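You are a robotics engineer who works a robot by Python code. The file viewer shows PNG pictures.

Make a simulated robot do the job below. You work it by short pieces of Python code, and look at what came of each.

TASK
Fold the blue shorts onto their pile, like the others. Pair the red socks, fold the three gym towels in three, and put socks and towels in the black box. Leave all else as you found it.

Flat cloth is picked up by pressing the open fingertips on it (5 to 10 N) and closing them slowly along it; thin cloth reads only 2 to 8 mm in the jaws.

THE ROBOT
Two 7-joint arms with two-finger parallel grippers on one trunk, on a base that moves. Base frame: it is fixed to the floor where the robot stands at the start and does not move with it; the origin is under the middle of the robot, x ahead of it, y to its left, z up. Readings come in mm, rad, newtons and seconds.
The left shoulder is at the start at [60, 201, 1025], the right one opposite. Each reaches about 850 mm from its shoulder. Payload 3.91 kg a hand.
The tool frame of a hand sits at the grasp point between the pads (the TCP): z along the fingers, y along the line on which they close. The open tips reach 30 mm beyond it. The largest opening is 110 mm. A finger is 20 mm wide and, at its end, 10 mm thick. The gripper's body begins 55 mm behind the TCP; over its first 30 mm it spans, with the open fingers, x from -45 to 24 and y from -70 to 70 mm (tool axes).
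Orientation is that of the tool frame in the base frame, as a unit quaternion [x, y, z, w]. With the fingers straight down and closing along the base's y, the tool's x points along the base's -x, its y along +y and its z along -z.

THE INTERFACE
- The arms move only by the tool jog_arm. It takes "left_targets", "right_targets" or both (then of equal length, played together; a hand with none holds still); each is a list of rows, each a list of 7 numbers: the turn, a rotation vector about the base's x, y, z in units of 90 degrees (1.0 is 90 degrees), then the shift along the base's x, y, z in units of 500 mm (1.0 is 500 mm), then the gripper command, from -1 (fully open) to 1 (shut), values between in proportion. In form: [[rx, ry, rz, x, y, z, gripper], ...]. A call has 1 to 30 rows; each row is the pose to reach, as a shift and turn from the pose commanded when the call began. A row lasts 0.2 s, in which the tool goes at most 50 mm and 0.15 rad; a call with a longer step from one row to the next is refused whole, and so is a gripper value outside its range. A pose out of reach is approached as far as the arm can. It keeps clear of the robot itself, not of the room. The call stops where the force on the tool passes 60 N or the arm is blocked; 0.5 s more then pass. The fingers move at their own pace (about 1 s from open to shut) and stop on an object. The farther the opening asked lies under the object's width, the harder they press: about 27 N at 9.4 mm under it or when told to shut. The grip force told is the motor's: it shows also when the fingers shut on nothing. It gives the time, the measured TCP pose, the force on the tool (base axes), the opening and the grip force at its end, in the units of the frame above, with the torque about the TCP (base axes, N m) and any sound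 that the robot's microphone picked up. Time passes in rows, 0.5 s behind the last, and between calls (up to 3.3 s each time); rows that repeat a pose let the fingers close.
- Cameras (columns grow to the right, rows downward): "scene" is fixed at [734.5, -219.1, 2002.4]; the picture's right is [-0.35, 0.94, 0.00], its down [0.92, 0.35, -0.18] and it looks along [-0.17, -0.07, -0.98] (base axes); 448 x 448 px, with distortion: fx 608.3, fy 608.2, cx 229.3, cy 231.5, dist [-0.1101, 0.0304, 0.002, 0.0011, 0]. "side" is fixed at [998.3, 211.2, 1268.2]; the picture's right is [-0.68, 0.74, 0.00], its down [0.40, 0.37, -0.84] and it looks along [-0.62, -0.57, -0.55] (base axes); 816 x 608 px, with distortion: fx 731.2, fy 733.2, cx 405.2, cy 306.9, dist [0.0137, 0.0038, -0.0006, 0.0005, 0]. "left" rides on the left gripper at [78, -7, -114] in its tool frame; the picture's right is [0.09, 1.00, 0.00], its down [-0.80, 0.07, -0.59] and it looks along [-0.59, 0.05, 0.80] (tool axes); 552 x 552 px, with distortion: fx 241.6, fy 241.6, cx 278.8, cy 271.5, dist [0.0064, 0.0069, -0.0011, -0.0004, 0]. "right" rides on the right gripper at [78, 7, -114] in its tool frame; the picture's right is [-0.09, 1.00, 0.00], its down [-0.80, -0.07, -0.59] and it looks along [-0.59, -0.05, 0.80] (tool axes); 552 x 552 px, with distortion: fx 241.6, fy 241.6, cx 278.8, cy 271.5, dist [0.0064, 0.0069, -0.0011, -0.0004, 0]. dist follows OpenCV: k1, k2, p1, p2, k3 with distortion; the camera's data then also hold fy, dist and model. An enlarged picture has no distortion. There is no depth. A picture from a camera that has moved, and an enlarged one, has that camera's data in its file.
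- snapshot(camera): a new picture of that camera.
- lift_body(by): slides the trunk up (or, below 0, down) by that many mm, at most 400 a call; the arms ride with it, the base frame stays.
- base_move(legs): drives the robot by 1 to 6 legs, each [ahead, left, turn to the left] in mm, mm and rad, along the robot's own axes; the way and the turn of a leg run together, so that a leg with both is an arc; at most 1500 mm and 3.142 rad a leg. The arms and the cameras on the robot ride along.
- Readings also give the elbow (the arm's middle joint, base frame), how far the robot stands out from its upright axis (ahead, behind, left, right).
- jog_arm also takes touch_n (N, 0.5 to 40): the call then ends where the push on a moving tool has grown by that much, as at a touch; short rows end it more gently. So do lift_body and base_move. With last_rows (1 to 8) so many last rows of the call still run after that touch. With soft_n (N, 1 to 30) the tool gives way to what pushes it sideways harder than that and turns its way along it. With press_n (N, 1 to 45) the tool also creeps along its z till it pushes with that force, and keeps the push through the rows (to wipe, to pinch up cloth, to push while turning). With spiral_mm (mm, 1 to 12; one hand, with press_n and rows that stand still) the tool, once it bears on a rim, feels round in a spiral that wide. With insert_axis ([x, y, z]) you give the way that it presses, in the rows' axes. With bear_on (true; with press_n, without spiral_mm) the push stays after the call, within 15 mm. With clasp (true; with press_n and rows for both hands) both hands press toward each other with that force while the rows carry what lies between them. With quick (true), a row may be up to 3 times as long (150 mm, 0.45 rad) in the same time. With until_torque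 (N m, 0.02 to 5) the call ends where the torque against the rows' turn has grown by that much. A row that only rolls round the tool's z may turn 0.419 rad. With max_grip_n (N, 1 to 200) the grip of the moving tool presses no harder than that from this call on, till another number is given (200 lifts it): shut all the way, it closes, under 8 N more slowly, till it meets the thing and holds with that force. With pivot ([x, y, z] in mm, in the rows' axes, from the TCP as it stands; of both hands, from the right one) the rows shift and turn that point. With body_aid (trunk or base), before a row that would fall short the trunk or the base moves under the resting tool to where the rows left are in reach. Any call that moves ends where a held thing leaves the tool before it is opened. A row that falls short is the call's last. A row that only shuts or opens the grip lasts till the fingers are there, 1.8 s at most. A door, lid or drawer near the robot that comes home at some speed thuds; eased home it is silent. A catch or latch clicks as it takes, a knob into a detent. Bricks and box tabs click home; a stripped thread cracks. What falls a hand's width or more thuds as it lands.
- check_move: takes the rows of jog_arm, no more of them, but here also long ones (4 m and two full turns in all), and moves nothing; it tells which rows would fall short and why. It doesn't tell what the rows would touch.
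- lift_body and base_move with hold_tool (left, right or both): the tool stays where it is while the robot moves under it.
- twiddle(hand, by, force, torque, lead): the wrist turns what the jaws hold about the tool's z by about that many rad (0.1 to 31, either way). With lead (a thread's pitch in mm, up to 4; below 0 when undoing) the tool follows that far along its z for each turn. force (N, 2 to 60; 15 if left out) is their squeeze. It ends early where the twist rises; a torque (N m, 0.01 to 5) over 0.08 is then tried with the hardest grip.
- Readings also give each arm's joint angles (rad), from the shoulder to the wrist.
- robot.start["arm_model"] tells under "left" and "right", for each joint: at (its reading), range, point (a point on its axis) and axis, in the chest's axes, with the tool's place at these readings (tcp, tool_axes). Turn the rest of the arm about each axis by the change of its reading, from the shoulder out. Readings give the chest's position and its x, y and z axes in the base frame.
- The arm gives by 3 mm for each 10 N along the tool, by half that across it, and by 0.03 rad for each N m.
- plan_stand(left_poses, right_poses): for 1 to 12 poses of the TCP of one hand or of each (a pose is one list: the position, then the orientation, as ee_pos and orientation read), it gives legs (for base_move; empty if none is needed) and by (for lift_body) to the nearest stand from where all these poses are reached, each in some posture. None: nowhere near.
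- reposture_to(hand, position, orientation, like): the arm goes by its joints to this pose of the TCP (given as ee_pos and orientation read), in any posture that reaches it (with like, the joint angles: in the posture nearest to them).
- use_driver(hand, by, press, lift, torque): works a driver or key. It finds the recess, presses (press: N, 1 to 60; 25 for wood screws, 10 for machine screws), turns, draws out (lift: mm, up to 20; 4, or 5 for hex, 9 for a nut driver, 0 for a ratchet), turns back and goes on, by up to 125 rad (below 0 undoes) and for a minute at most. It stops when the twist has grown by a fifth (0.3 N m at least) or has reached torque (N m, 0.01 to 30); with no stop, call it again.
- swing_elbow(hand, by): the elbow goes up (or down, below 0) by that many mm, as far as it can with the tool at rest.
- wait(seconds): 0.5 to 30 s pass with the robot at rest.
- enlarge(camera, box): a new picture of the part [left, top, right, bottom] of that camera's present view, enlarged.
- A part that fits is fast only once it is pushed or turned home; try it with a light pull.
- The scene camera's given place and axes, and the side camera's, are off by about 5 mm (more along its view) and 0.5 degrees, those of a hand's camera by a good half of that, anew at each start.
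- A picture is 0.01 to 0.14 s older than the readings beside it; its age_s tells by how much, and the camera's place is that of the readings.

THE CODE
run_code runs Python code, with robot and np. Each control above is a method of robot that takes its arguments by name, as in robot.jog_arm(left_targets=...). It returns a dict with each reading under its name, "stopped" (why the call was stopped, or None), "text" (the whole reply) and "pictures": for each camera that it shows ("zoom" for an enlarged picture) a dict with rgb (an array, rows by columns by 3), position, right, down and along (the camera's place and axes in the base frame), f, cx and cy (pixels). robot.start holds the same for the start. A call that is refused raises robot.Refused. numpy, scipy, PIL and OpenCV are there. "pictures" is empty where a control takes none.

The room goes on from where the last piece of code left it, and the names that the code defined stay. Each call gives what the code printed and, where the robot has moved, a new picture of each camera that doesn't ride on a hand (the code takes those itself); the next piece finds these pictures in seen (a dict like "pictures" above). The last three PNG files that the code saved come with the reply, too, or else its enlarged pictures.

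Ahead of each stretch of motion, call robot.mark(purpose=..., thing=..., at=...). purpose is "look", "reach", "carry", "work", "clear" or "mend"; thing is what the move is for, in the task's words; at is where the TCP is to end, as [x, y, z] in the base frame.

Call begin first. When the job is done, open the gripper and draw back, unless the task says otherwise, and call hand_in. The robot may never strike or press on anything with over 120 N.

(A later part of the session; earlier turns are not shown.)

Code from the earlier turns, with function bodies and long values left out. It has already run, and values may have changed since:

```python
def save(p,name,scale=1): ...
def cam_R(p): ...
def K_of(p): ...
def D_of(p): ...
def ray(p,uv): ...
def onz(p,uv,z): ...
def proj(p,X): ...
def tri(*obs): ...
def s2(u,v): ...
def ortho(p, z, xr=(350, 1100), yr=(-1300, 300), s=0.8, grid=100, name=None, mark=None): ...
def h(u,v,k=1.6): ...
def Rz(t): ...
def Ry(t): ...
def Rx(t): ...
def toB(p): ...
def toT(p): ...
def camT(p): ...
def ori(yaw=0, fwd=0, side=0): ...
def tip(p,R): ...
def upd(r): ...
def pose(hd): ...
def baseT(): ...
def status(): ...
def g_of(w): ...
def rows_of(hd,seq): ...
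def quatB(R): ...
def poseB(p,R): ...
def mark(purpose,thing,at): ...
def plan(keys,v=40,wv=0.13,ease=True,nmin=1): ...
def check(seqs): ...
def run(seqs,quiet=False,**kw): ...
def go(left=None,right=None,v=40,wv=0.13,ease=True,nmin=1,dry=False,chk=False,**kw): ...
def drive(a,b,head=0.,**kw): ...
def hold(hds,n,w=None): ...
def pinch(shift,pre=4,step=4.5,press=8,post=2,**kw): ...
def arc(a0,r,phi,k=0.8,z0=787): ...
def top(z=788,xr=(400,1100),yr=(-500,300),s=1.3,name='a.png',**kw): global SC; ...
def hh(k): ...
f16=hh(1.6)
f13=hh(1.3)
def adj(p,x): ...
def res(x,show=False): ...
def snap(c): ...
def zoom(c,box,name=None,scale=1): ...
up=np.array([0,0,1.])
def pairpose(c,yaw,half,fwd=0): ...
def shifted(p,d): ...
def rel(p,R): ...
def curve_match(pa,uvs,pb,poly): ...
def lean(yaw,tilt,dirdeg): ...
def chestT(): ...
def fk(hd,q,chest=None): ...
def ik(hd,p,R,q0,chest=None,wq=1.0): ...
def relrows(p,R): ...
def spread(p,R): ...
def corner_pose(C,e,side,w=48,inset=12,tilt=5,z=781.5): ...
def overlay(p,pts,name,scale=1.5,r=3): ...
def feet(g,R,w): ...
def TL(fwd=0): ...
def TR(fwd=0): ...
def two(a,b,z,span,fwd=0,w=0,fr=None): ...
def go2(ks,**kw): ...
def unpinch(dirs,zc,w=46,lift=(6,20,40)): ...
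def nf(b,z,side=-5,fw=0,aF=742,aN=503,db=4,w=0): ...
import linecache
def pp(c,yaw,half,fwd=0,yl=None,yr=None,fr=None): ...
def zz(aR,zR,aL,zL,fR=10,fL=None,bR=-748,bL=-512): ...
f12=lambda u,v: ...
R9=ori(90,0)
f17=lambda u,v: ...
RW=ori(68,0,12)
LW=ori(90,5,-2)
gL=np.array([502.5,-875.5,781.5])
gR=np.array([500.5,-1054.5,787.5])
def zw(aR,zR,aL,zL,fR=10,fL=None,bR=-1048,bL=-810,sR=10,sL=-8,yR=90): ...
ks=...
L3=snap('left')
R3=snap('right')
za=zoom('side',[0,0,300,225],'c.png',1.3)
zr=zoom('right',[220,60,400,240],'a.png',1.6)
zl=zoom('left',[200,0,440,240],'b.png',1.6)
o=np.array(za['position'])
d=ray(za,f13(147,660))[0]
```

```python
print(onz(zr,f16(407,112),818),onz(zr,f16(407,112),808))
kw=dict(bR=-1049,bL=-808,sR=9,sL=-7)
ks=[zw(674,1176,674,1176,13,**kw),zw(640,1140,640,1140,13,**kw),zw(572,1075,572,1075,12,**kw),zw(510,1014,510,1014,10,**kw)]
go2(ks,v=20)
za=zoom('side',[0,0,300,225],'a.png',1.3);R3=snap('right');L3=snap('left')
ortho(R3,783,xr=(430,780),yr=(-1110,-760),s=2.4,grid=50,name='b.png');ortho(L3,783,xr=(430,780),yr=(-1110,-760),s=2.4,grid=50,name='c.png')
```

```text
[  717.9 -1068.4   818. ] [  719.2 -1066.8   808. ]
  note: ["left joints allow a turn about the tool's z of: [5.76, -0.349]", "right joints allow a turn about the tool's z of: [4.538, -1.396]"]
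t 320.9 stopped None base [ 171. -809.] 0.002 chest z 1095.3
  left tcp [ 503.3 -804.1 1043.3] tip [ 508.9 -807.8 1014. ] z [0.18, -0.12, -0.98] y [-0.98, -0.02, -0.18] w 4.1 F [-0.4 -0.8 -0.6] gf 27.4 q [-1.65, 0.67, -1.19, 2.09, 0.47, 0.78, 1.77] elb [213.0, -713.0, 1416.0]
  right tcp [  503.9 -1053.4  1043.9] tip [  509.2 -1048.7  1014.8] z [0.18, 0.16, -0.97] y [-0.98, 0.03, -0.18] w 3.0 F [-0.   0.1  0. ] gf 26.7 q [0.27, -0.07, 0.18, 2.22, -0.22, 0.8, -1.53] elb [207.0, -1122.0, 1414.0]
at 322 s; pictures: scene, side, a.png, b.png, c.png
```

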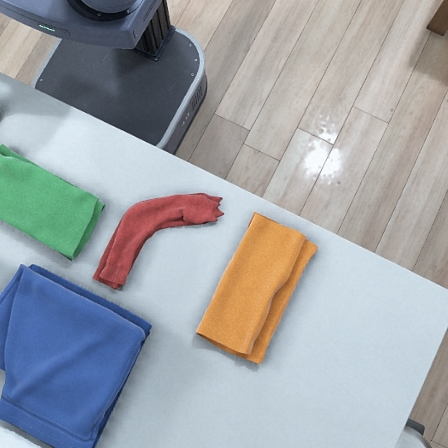

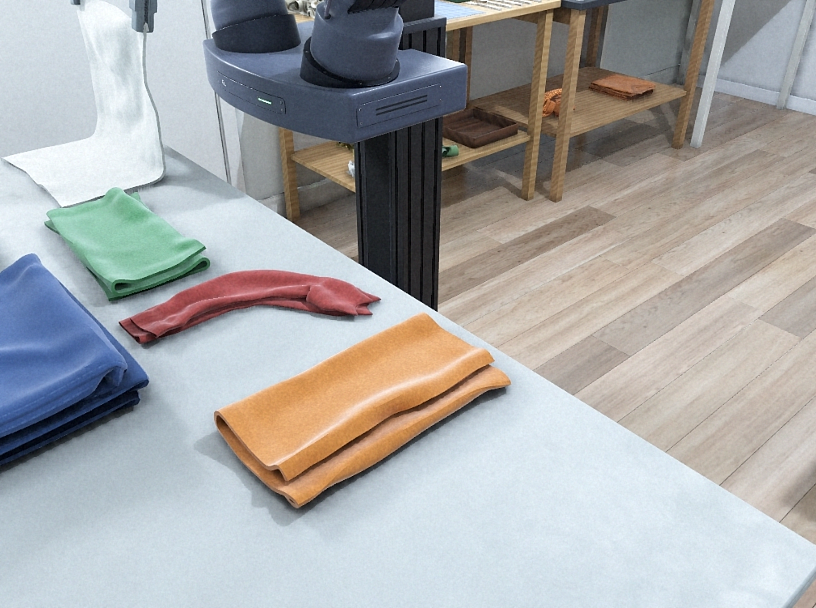

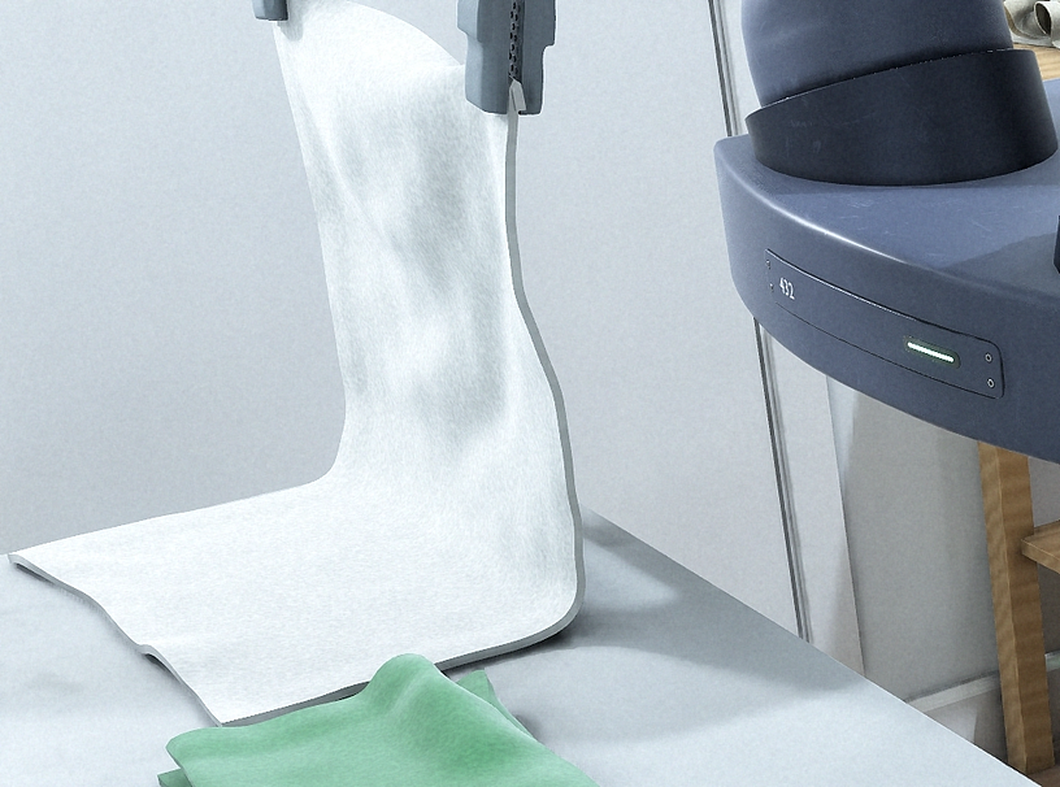

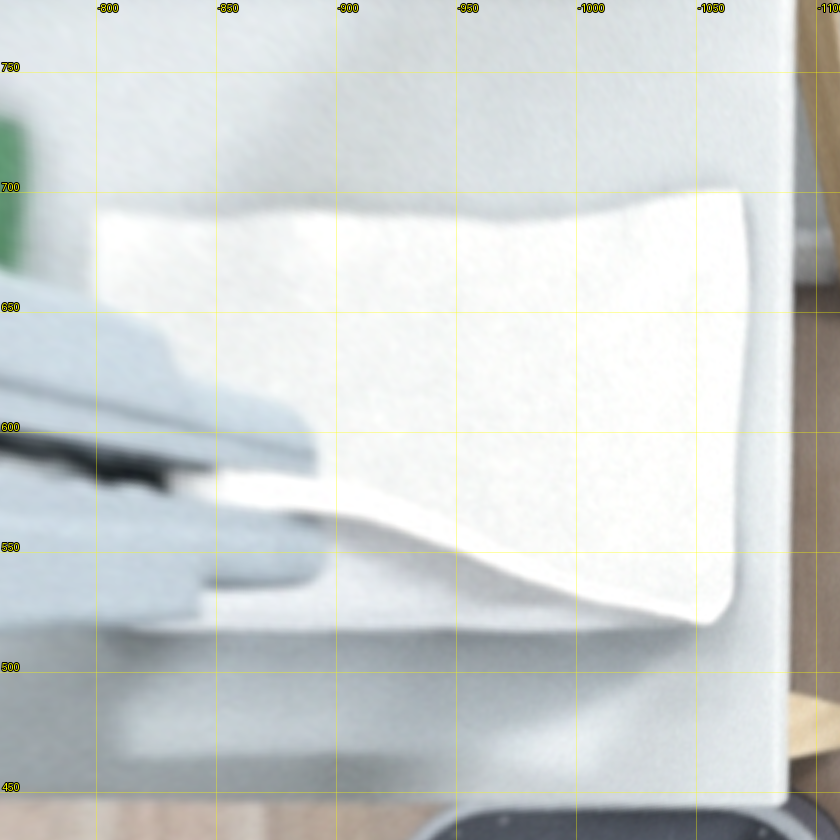

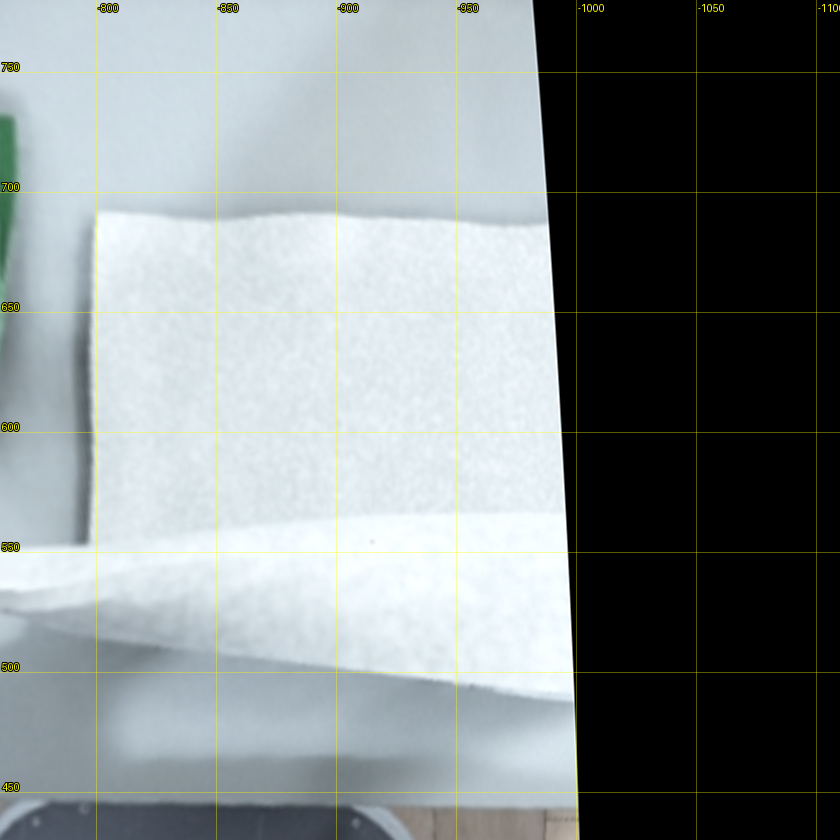

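```python
def zwr(da,z,f,dz=0): return zw(695+da,z+2+dz,692+da,z,f,**kw)
ks=[zwr(-158,1022,6),zwr(-122,1018,3),zwr(-63,970,0),zwr(-5,922,-2),zwr(39,920,-3)]
go2(ks,v=18)
za=zoom('side',[0,0,300,225],'a.png',1.3);R3=snap('right');L3=snap('left')
ortho(R3,790,xr=(480,800),yr=(-1110,-760),s=2.4,grid=50,name='b.png');ortho(L3,790,xr=(480,800),yr=(-1110,-760),s=2.4,grid=50,name='c.png')
```

```text
note: ["left joints allow a turn about the tool's z of: [5.236, -1.571]", "right joints allow a turn about the tool's z of: [5.236, -1.745]"]
t 325.8 stopped None base [ 171. -809.] 0.002 chest z 1095.3
  left tcp [ 733.7 -804.8  949.7] tip [ 732.1 -808.4  920. ] z [-0.05, -0.12, -0.99] y [-1.0, 0.01, 0.05] w 4.1 F [-0.3 -1.  -0.2] gf 26.7 q [-0.74, 1.18, -0.84, 1.16, 0.61, 1.18, 1.57] elb [460.0, -764.0, 1287.0]
  right tcp [  735.6 -1053.4   950.8] tip [  734.2 -1048.9   921.2] z [-0.05, 0.15, -0.99] y [-1.0, -0.01, 0.05] w 3.0 F [-0.3 -0.   0. ] gf 26.9 q [0.19, 0.81, 0.17, 1.28, -0.36, 1.12, -1.47] elb [470.0, -1134.0, 1298.0]
at 326 s; pictures: scene, side, a.png, b.png, c.png
```

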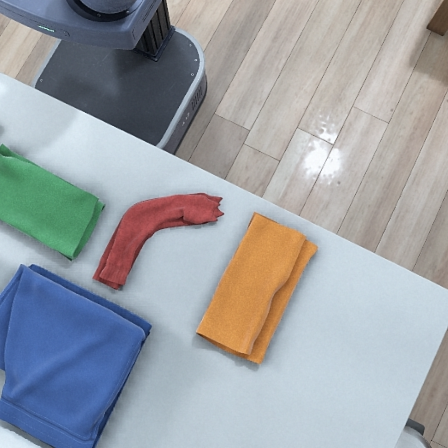

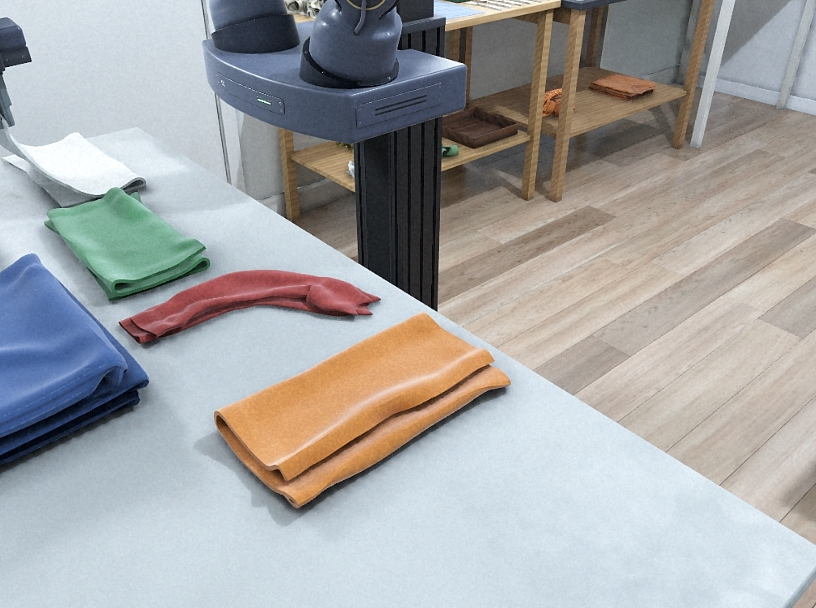

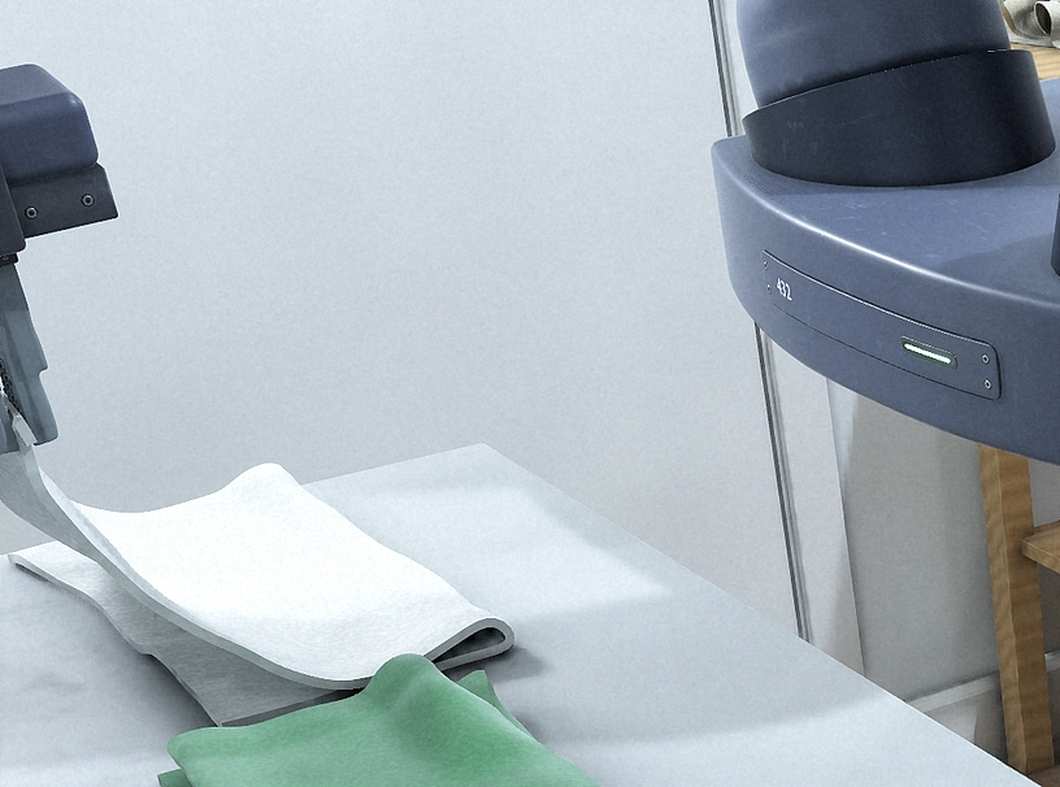

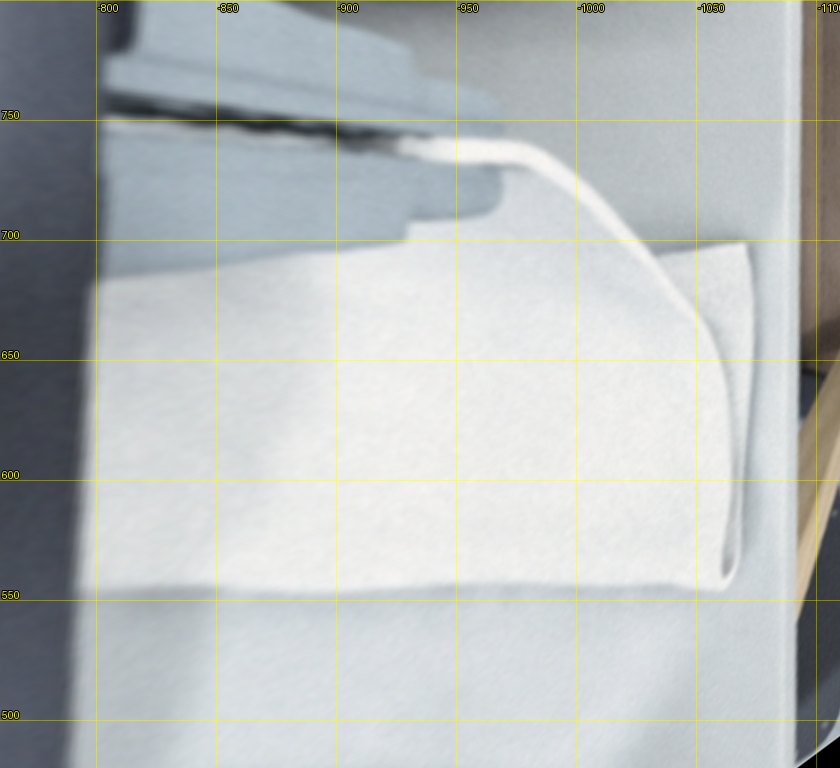

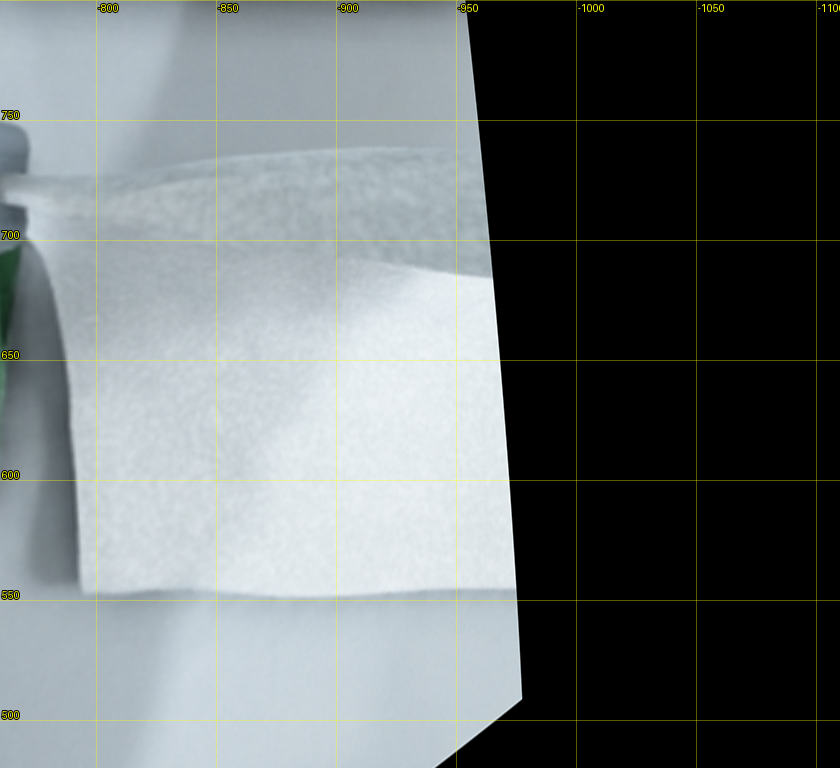

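```python
ks=[zwr(16,897,-1),zwr(-20,883,4),zwr(-69,850,12),zwr(-101,814,22),zwr(-109,802,26,-1)]
mark('work','gym towels',ks[-1][1][0])
go2(ks,v=13)
za=zoom('side',[0,60,220,225],'a.png',1.3);R3=snap('right');L3=snap('left')
ortho(R3,793,xr=(500,760),yr=(-1110,-900),s=3,grid=50,name='b.png');ortho(L3,793,xr=(500,760),yr=(-1000,-760),s=3,grid=50,name='c.png')
```

```text
note: ["left joints allow a turn about the tool's z of: [4.887, -3.142]", "right joints allow a turn about the tool's z of: [6.283, -2.618]"]
t 329.8 stopped None base [ 171. -809.] 0.002 chest z 1095.4
  left tcp [ 569.9 -804.   828.8] tip [ 582.8 -807.3  801.9] z [0.43, -0.11, -0.9] y [-0.9, -0.05, -0.43] w 4.1 F [-0.6 -0.7 -0.3] gf 26.9 q [-0.63, 1.03, -0.15, 2.13, 0.79, -0.41, 1.3] elb [464.0, -709.0, 1316.0]
  right tcp [  572.8 -1053.3   830.3] tip [  585.8 -1049.1   803.6] z [0.43, 0.14, -0.89] y [-0.9, 0.07, -0.43] w 3.0 F [-0.5  0.2 -0.4] gf 27.5 q [0.02, 0.76, -0.38, 2.27, -0.52, -0.4, -1.32] elb [461.0, -1099.0, 1325.0]
at 330 s; pictures: scene, side, a.png, b.png, c.png
```

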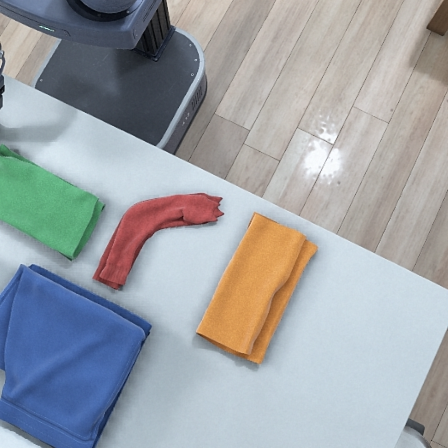

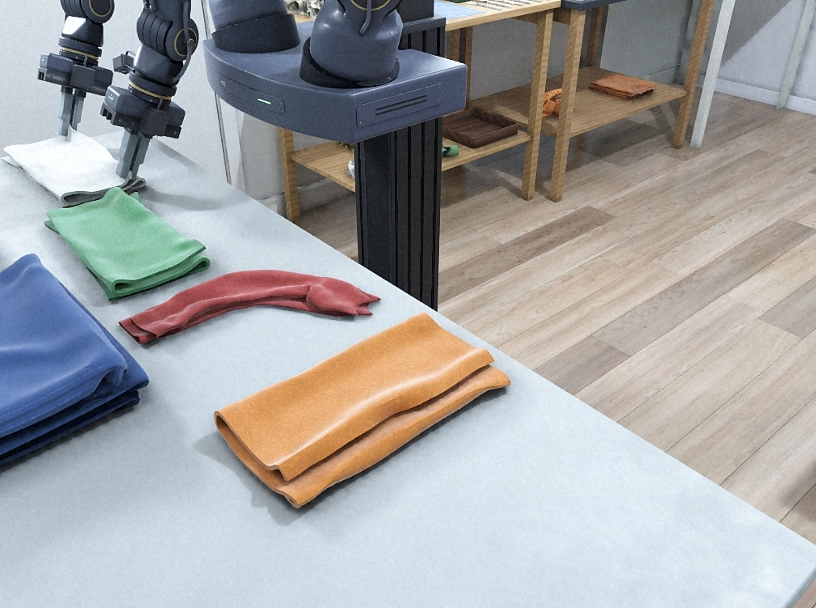

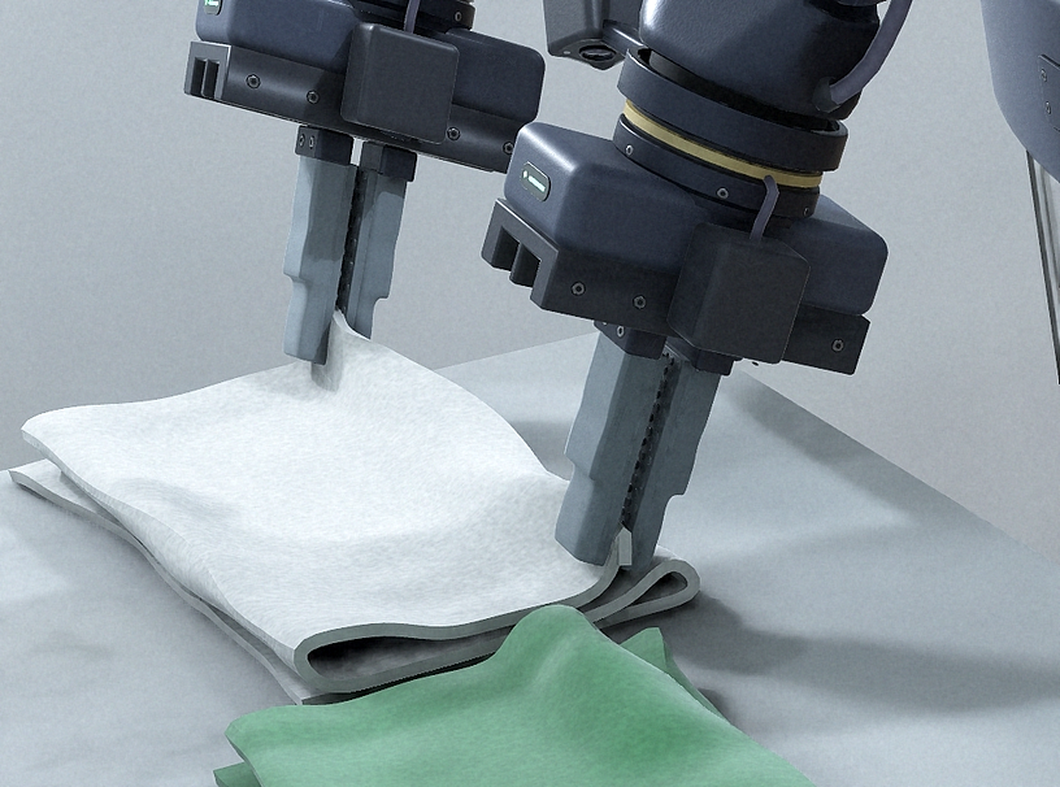

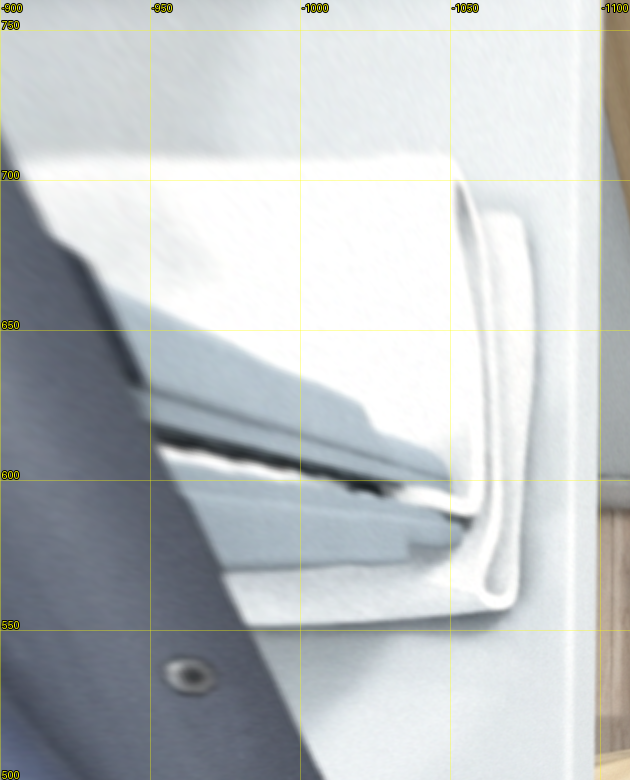

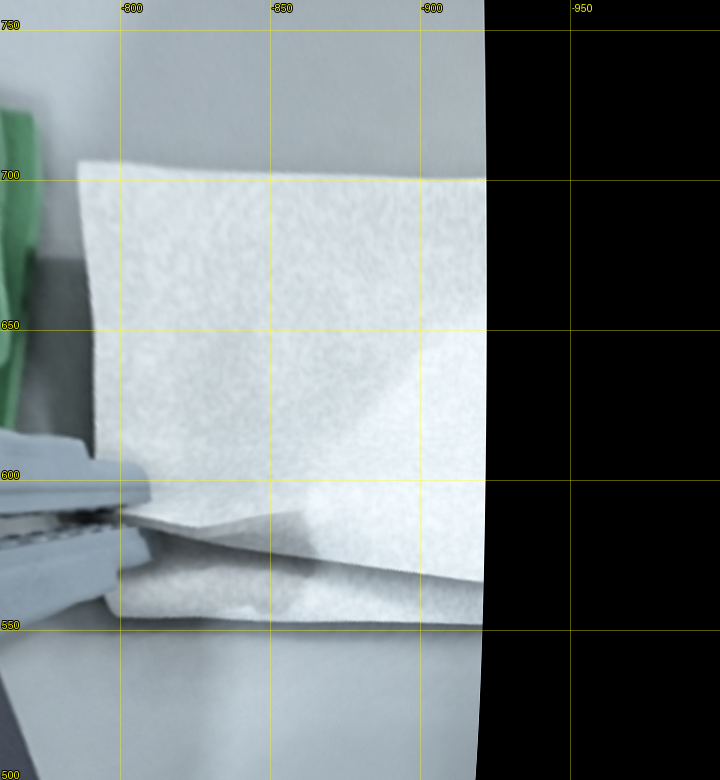

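```python
mark('clear','gym towels',[545,-1049,860])
seqs={}
for hd in('left','right'):
    p,R=pose(hd);d=np.array([-1.,0,0]);w=20
    l=[(p+d*3,R,0),(p+d*6,R,0)];p=p+d*6
    for i in range(1,5):
        l.append((p+d*(1.5+8*(i-1)/3)+up*1.0*i,R,w))
    e=l[-1][0]
    l+=[(e+d*x+up*z,R,w) for x,z in((3,0),(8,1),(13,3),(17,8),(20,20),(21,40),(21,55))]
    seqs[hd]=l
run(seqs)
za=zoom('side',[0,60,220,225],'a.png',1.3)
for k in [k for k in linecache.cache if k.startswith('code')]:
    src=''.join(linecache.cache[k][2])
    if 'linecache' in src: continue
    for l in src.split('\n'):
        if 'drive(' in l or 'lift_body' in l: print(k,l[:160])
```

```text
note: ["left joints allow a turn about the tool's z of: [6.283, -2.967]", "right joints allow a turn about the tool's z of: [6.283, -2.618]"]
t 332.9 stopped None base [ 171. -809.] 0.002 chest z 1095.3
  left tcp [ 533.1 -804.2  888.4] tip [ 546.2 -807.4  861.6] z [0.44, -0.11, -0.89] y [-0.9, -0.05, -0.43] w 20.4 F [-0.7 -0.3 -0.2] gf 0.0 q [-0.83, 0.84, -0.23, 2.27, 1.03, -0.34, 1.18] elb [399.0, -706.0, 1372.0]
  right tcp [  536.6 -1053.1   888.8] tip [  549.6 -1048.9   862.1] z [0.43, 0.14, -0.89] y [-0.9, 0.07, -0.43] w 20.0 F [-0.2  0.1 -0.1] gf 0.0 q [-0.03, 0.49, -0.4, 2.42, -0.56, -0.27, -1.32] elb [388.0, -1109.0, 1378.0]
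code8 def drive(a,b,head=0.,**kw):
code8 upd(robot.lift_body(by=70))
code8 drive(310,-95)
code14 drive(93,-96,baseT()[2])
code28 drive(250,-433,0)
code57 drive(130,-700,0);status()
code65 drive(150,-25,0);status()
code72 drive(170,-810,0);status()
at 333 s; pictures: scene, side, a.png
```

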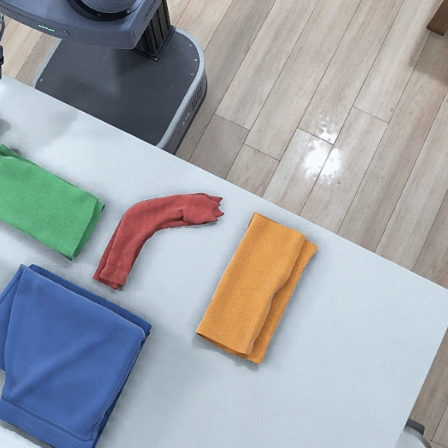

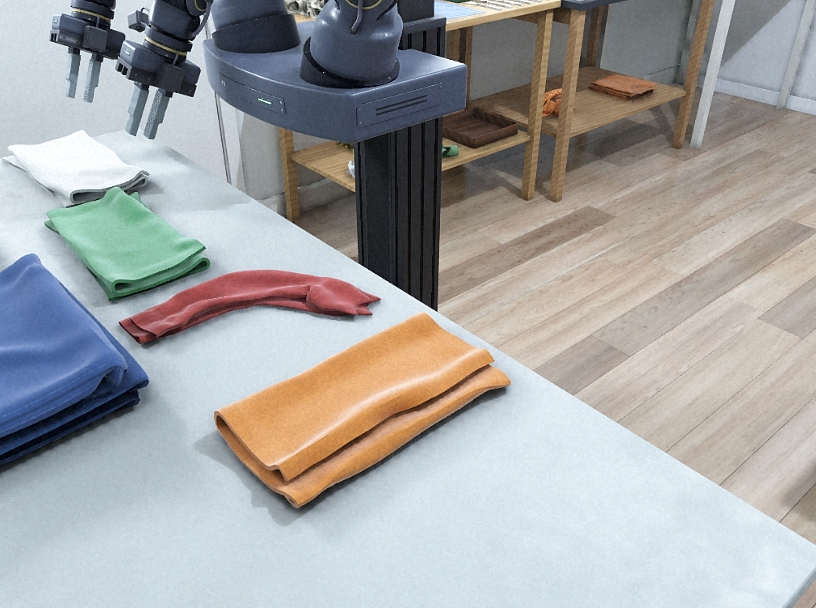

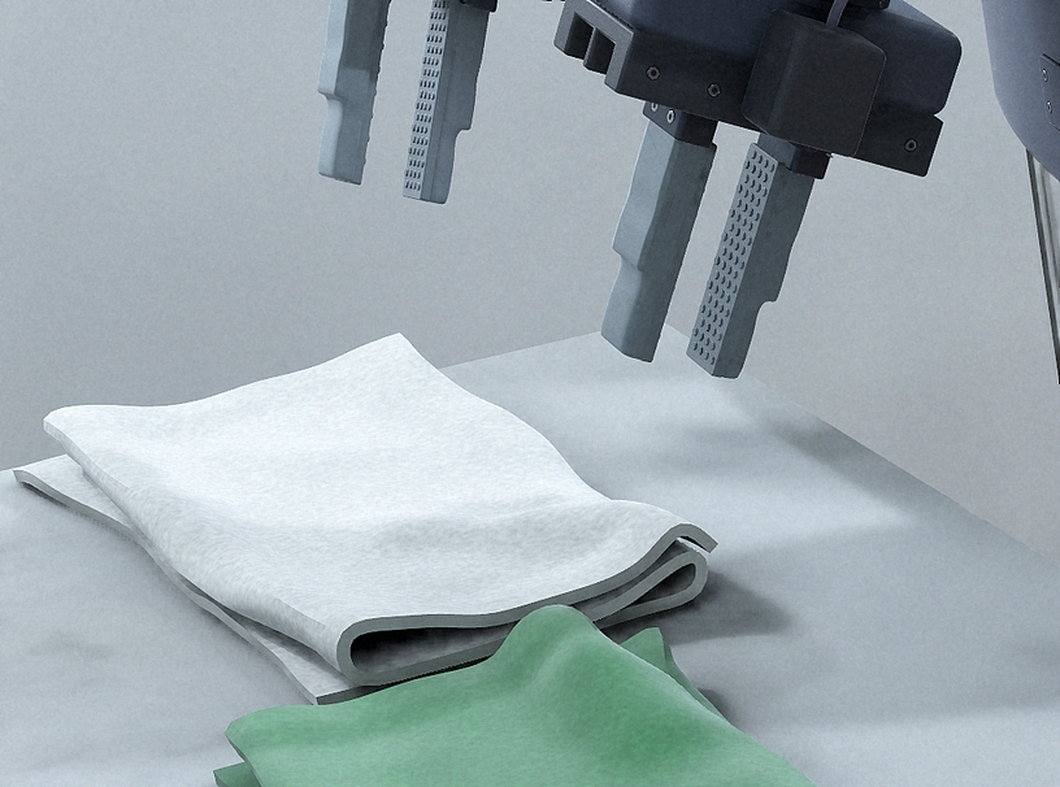

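```python
def ends(a,bL,bR,z,w,tl=11,fw=0,aL=None):
    Rl=ori(0,fw,-tl);Rr=ori(0,fw,tl)
    return (tip([a if aL is None else aL,bL,z],Rl),Rl,w),(tip([a,bR,z],Rr),Rr,w)
W0=56
k1=((tip([575,-808,880],R9),ori(50,12,-8),40),(tip([578,-1048,880],R9),ori(50,12,9),40))
ks=[k1,ends(622,-815,-1046,845,W0)]
q=go2(ks+[ends(622,-815,-1046,785,W0)],dry=True)
mark('reach','gym towels',ends(622,-815,-1046,785,W0)[0][0])
go2(ks,v=30,wv=0.14)
L3=snap('left');R3=snap('right')
e=ends(622,-815,-1046,785,W0)
overlay(L3,feet(e[0][0]+30*e[0][1][:,2],e[0][1],W0),'a.png');overlay(R3,feet(e[1][0]+30*e[1][1][:,2],e[1][1],W0),'b.png')
```

```text
check 15 rows: every row is in reach
  note: ["left joints allow a turn about the tool's z of: [4.189, -3.491]", "right joints allow a turn about the tool's z of: [4.014, -3.665]"]
t 336.3 stopped None base [ 171. -809.] 0.002 chest z 1095.7
  left tcp [ 621.8 -808.8  874.1] tip [ 621.7 -814.4  844.6] z [-0.0, -0.19, -0.98] y [-0.0, 0.98, -0.19] w 55.1 F [-0.2 -0.8 -0.1] gf 0.1 q [-0.71, 1.0, -0.49, 1.73, 0.48, 0.59, 0.0] elb [445.0, -720.0, 1331.0]
  right tcp [  622.1 -1051.9   874.7] tip [  621.9 -1046.2   845.3] z [-0.0, 0.19, -0.98] y [-0.0, 0.98, 0.19] w 56.6 F [-0.2  0.1  0.2] gf 0.0 q [-0.06, 0.72, -0.34, 1.82, 0.12, 0.61, -0.3] elb [451.0, -1087.0, 1339.0]
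at 336 s; pictures: scene, side, a.png, b.png
```

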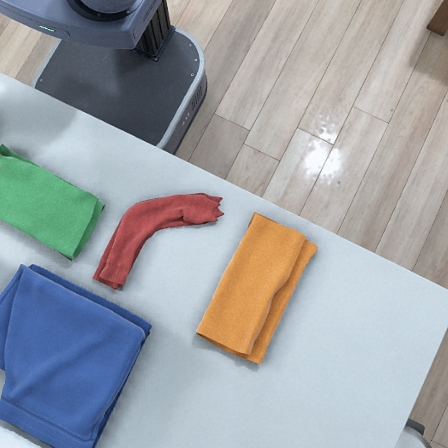

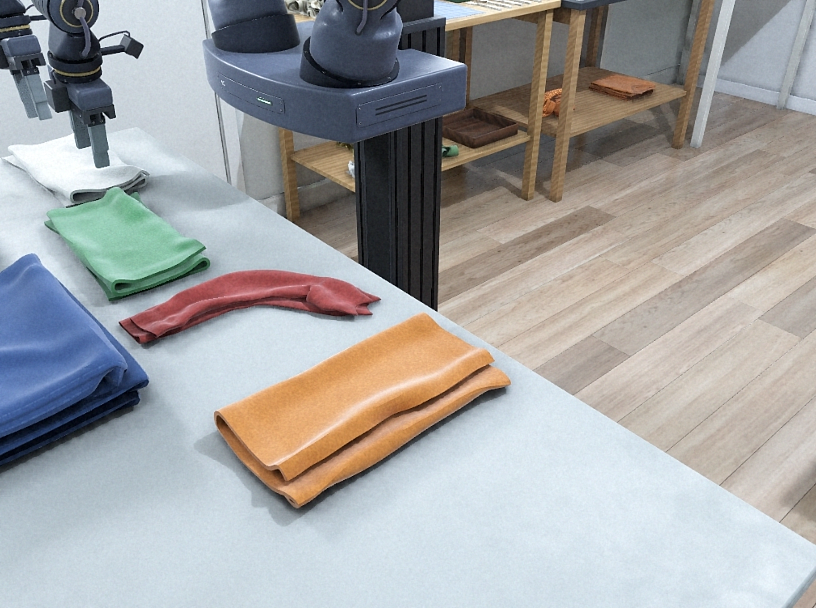

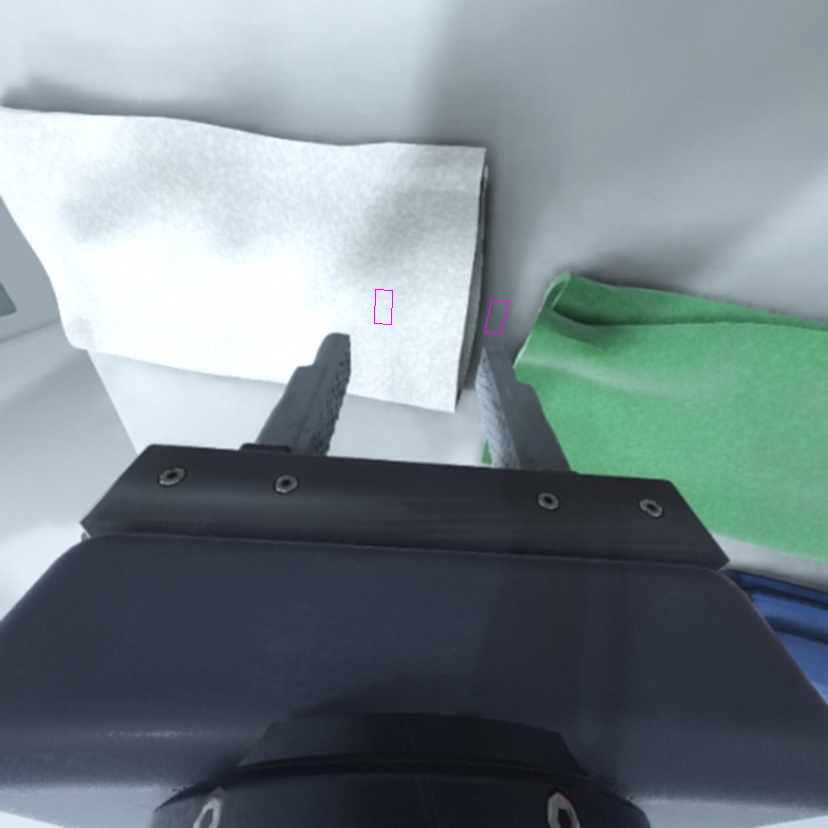

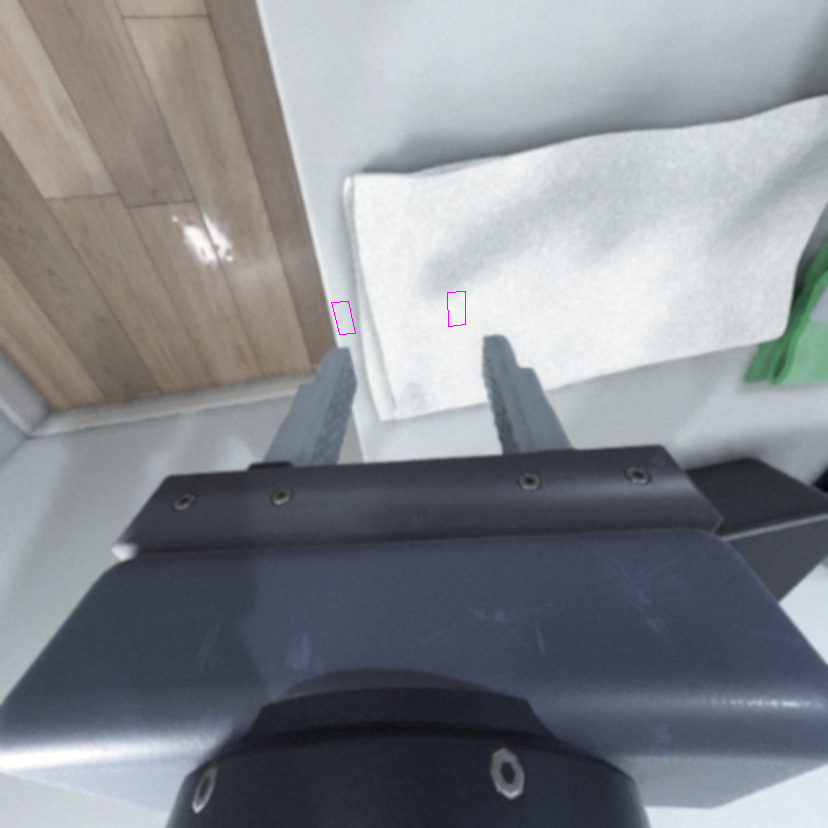

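```python
go2([ends(622,-816,-1044.5,791,W0)],v=18,quiet=True)
pinch({'left':[0,-17,0],'right':[0,17,0]},pre=5,step=5,press=8)
zl=zoom('left',[130,90,430,390],'a.png',1.4);zr=zoom('right',[130,90,430,390],'b.png',1.4);za=zoom('side',[0,80,200,230],'c.png',1.3)
```

```text
note: ["left joints allow a turn about the tool's z of: [4.189, -3.491]", "right joints allow a turn about the tool's z of: [4.189, -3.665]"]
  note: ['left_mean force: [-0.65, 0.93, 8.18]', 'right_mean force: [0.47, -0.32, 10.96]', "left joints allow a turn about the tool's z of: [4.189, -3.491]", "right joints allow a turn about the tool's z of: [4.014, -3.665]"]
t 346.8 stopped None base [ 171. -809.] 0.002 chest z 1095.7
  left tcp [ 622.8 -828.5  815.5] tip [ 622.7 -834.3  786.1] z [-0.0, -0.19, -0.98] y [-0.0, 0.98, -0.19] w 12.6 F [-0.5  0.9  7.6] gf 25.5 q [-0.65, 1.15, -0.4, 1.66, 0.51, 0.49, -0.01] elb [476.0, -736.0, 1288.0]
  right tcp [  622.8 -1031.4   819.8] tip [  623.  -1025.7   790.4] z [0.01, 0.19, -0.98] y [0.0, 0.98, 0.19] w 9.6 F [ 0.9  0.2 10.2] gf 25.1 q [-0.02, 0.86, -0.29, 1.81, 0.15, 0.46, -0.31] elb [486.0, -1083.0, 1304.0]
at 347 s; pictures: scene, side, a.png, b.png, c.png
```

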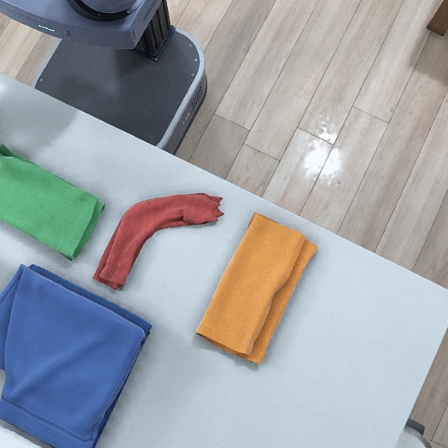

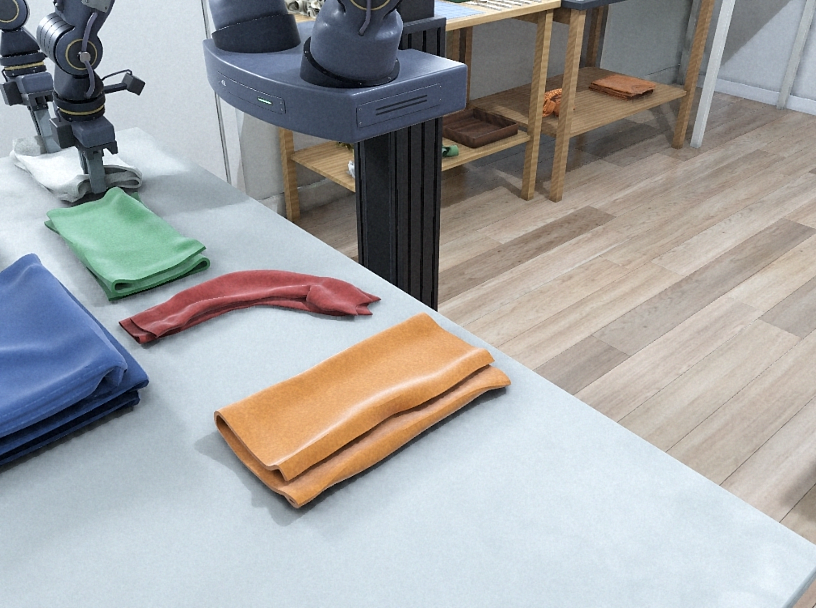

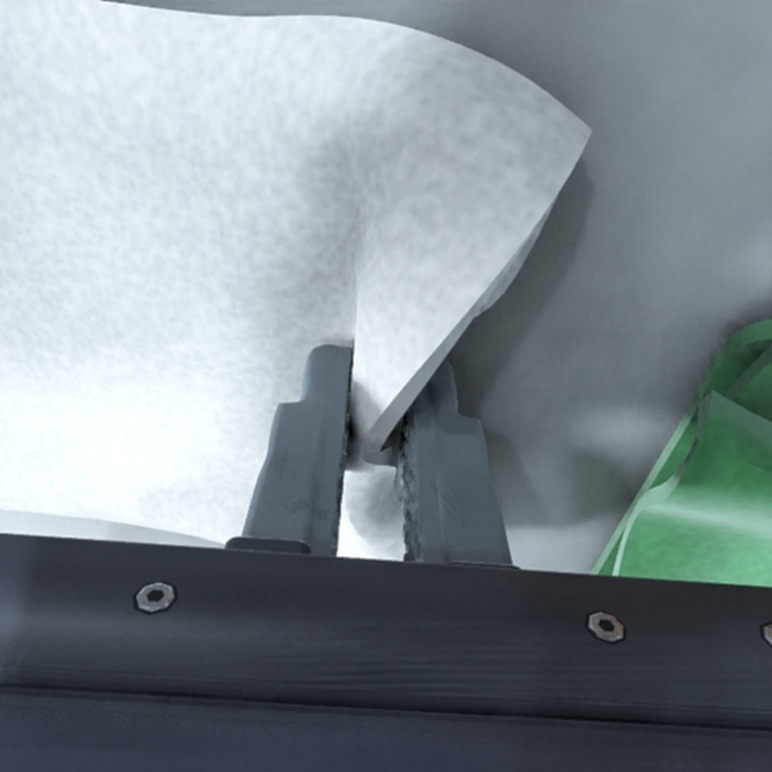

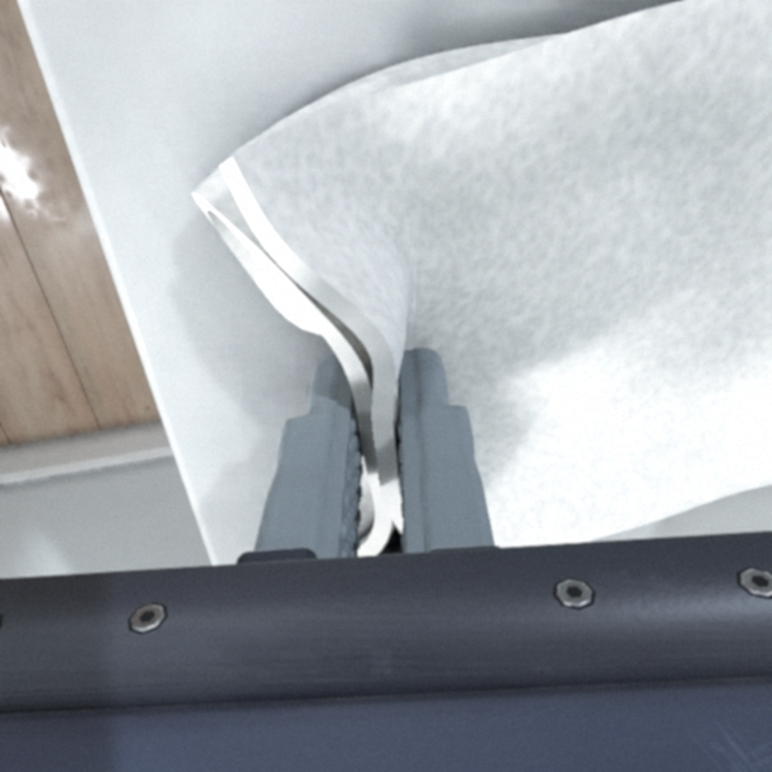

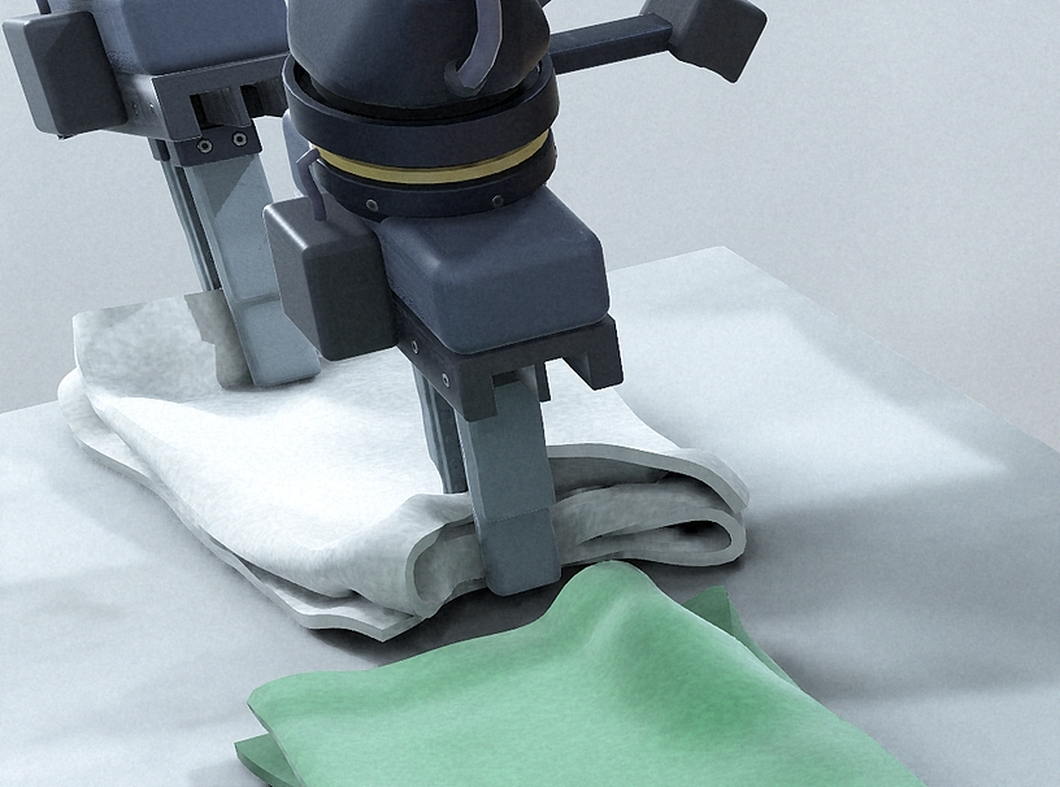

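```python
mark('carry','gym towels',[908,-780,820])
go2([ends(622.5,-834,-1026,812,0),ends(624,-834,-1026,845,0)],v=11)
za=zoom('side',[0,60,200,210],'c.png',1.3);zl=zoom('left',[80,60,450,390],'a.png',1.3);zr=zoom('right',[100,60,470,390],'b.png',1.3)
```

```text
note: ["left joints allow a turn about the tool's z of: [4.189, -3.491]", "right joints allow a turn about the tool's z of: [4.014, -3.665]"]
t 348.6 stopped None base [ 171. -809.] 0.002 chest z 1095.6
  left tcp [ 623.8 -828.9  872.1] tip [ 623.6 -834.6  842.7] z [-0.01, -0.19, -0.98] y [-0.0, 0.98, -0.19] w 11.8 F [-0.4 -1.3 -0.8] gf 22.4 q [-0.73, 1.03, -0.47, 1.69, 0.46, 0.6, 0.06] elb [446.0, -730.0, 1325.0]
  right tcp [  623.5 -1032.6   870.5] tip [  623.3 -1027.    841. ] z [-0.01, 0.19, -0.98] y [0.0, 0.98, 0.19] w 8.9 F [-0.2  0.5 -0.3] gf 23.6 q [-0.1, 0.74, -0.34, 1.83, 0.12, 0.58, -0.25] elb [457.0, -1076.0, 1338.0]
at 349 s; pictures: scene, side, c.png, a.png, b.png
```

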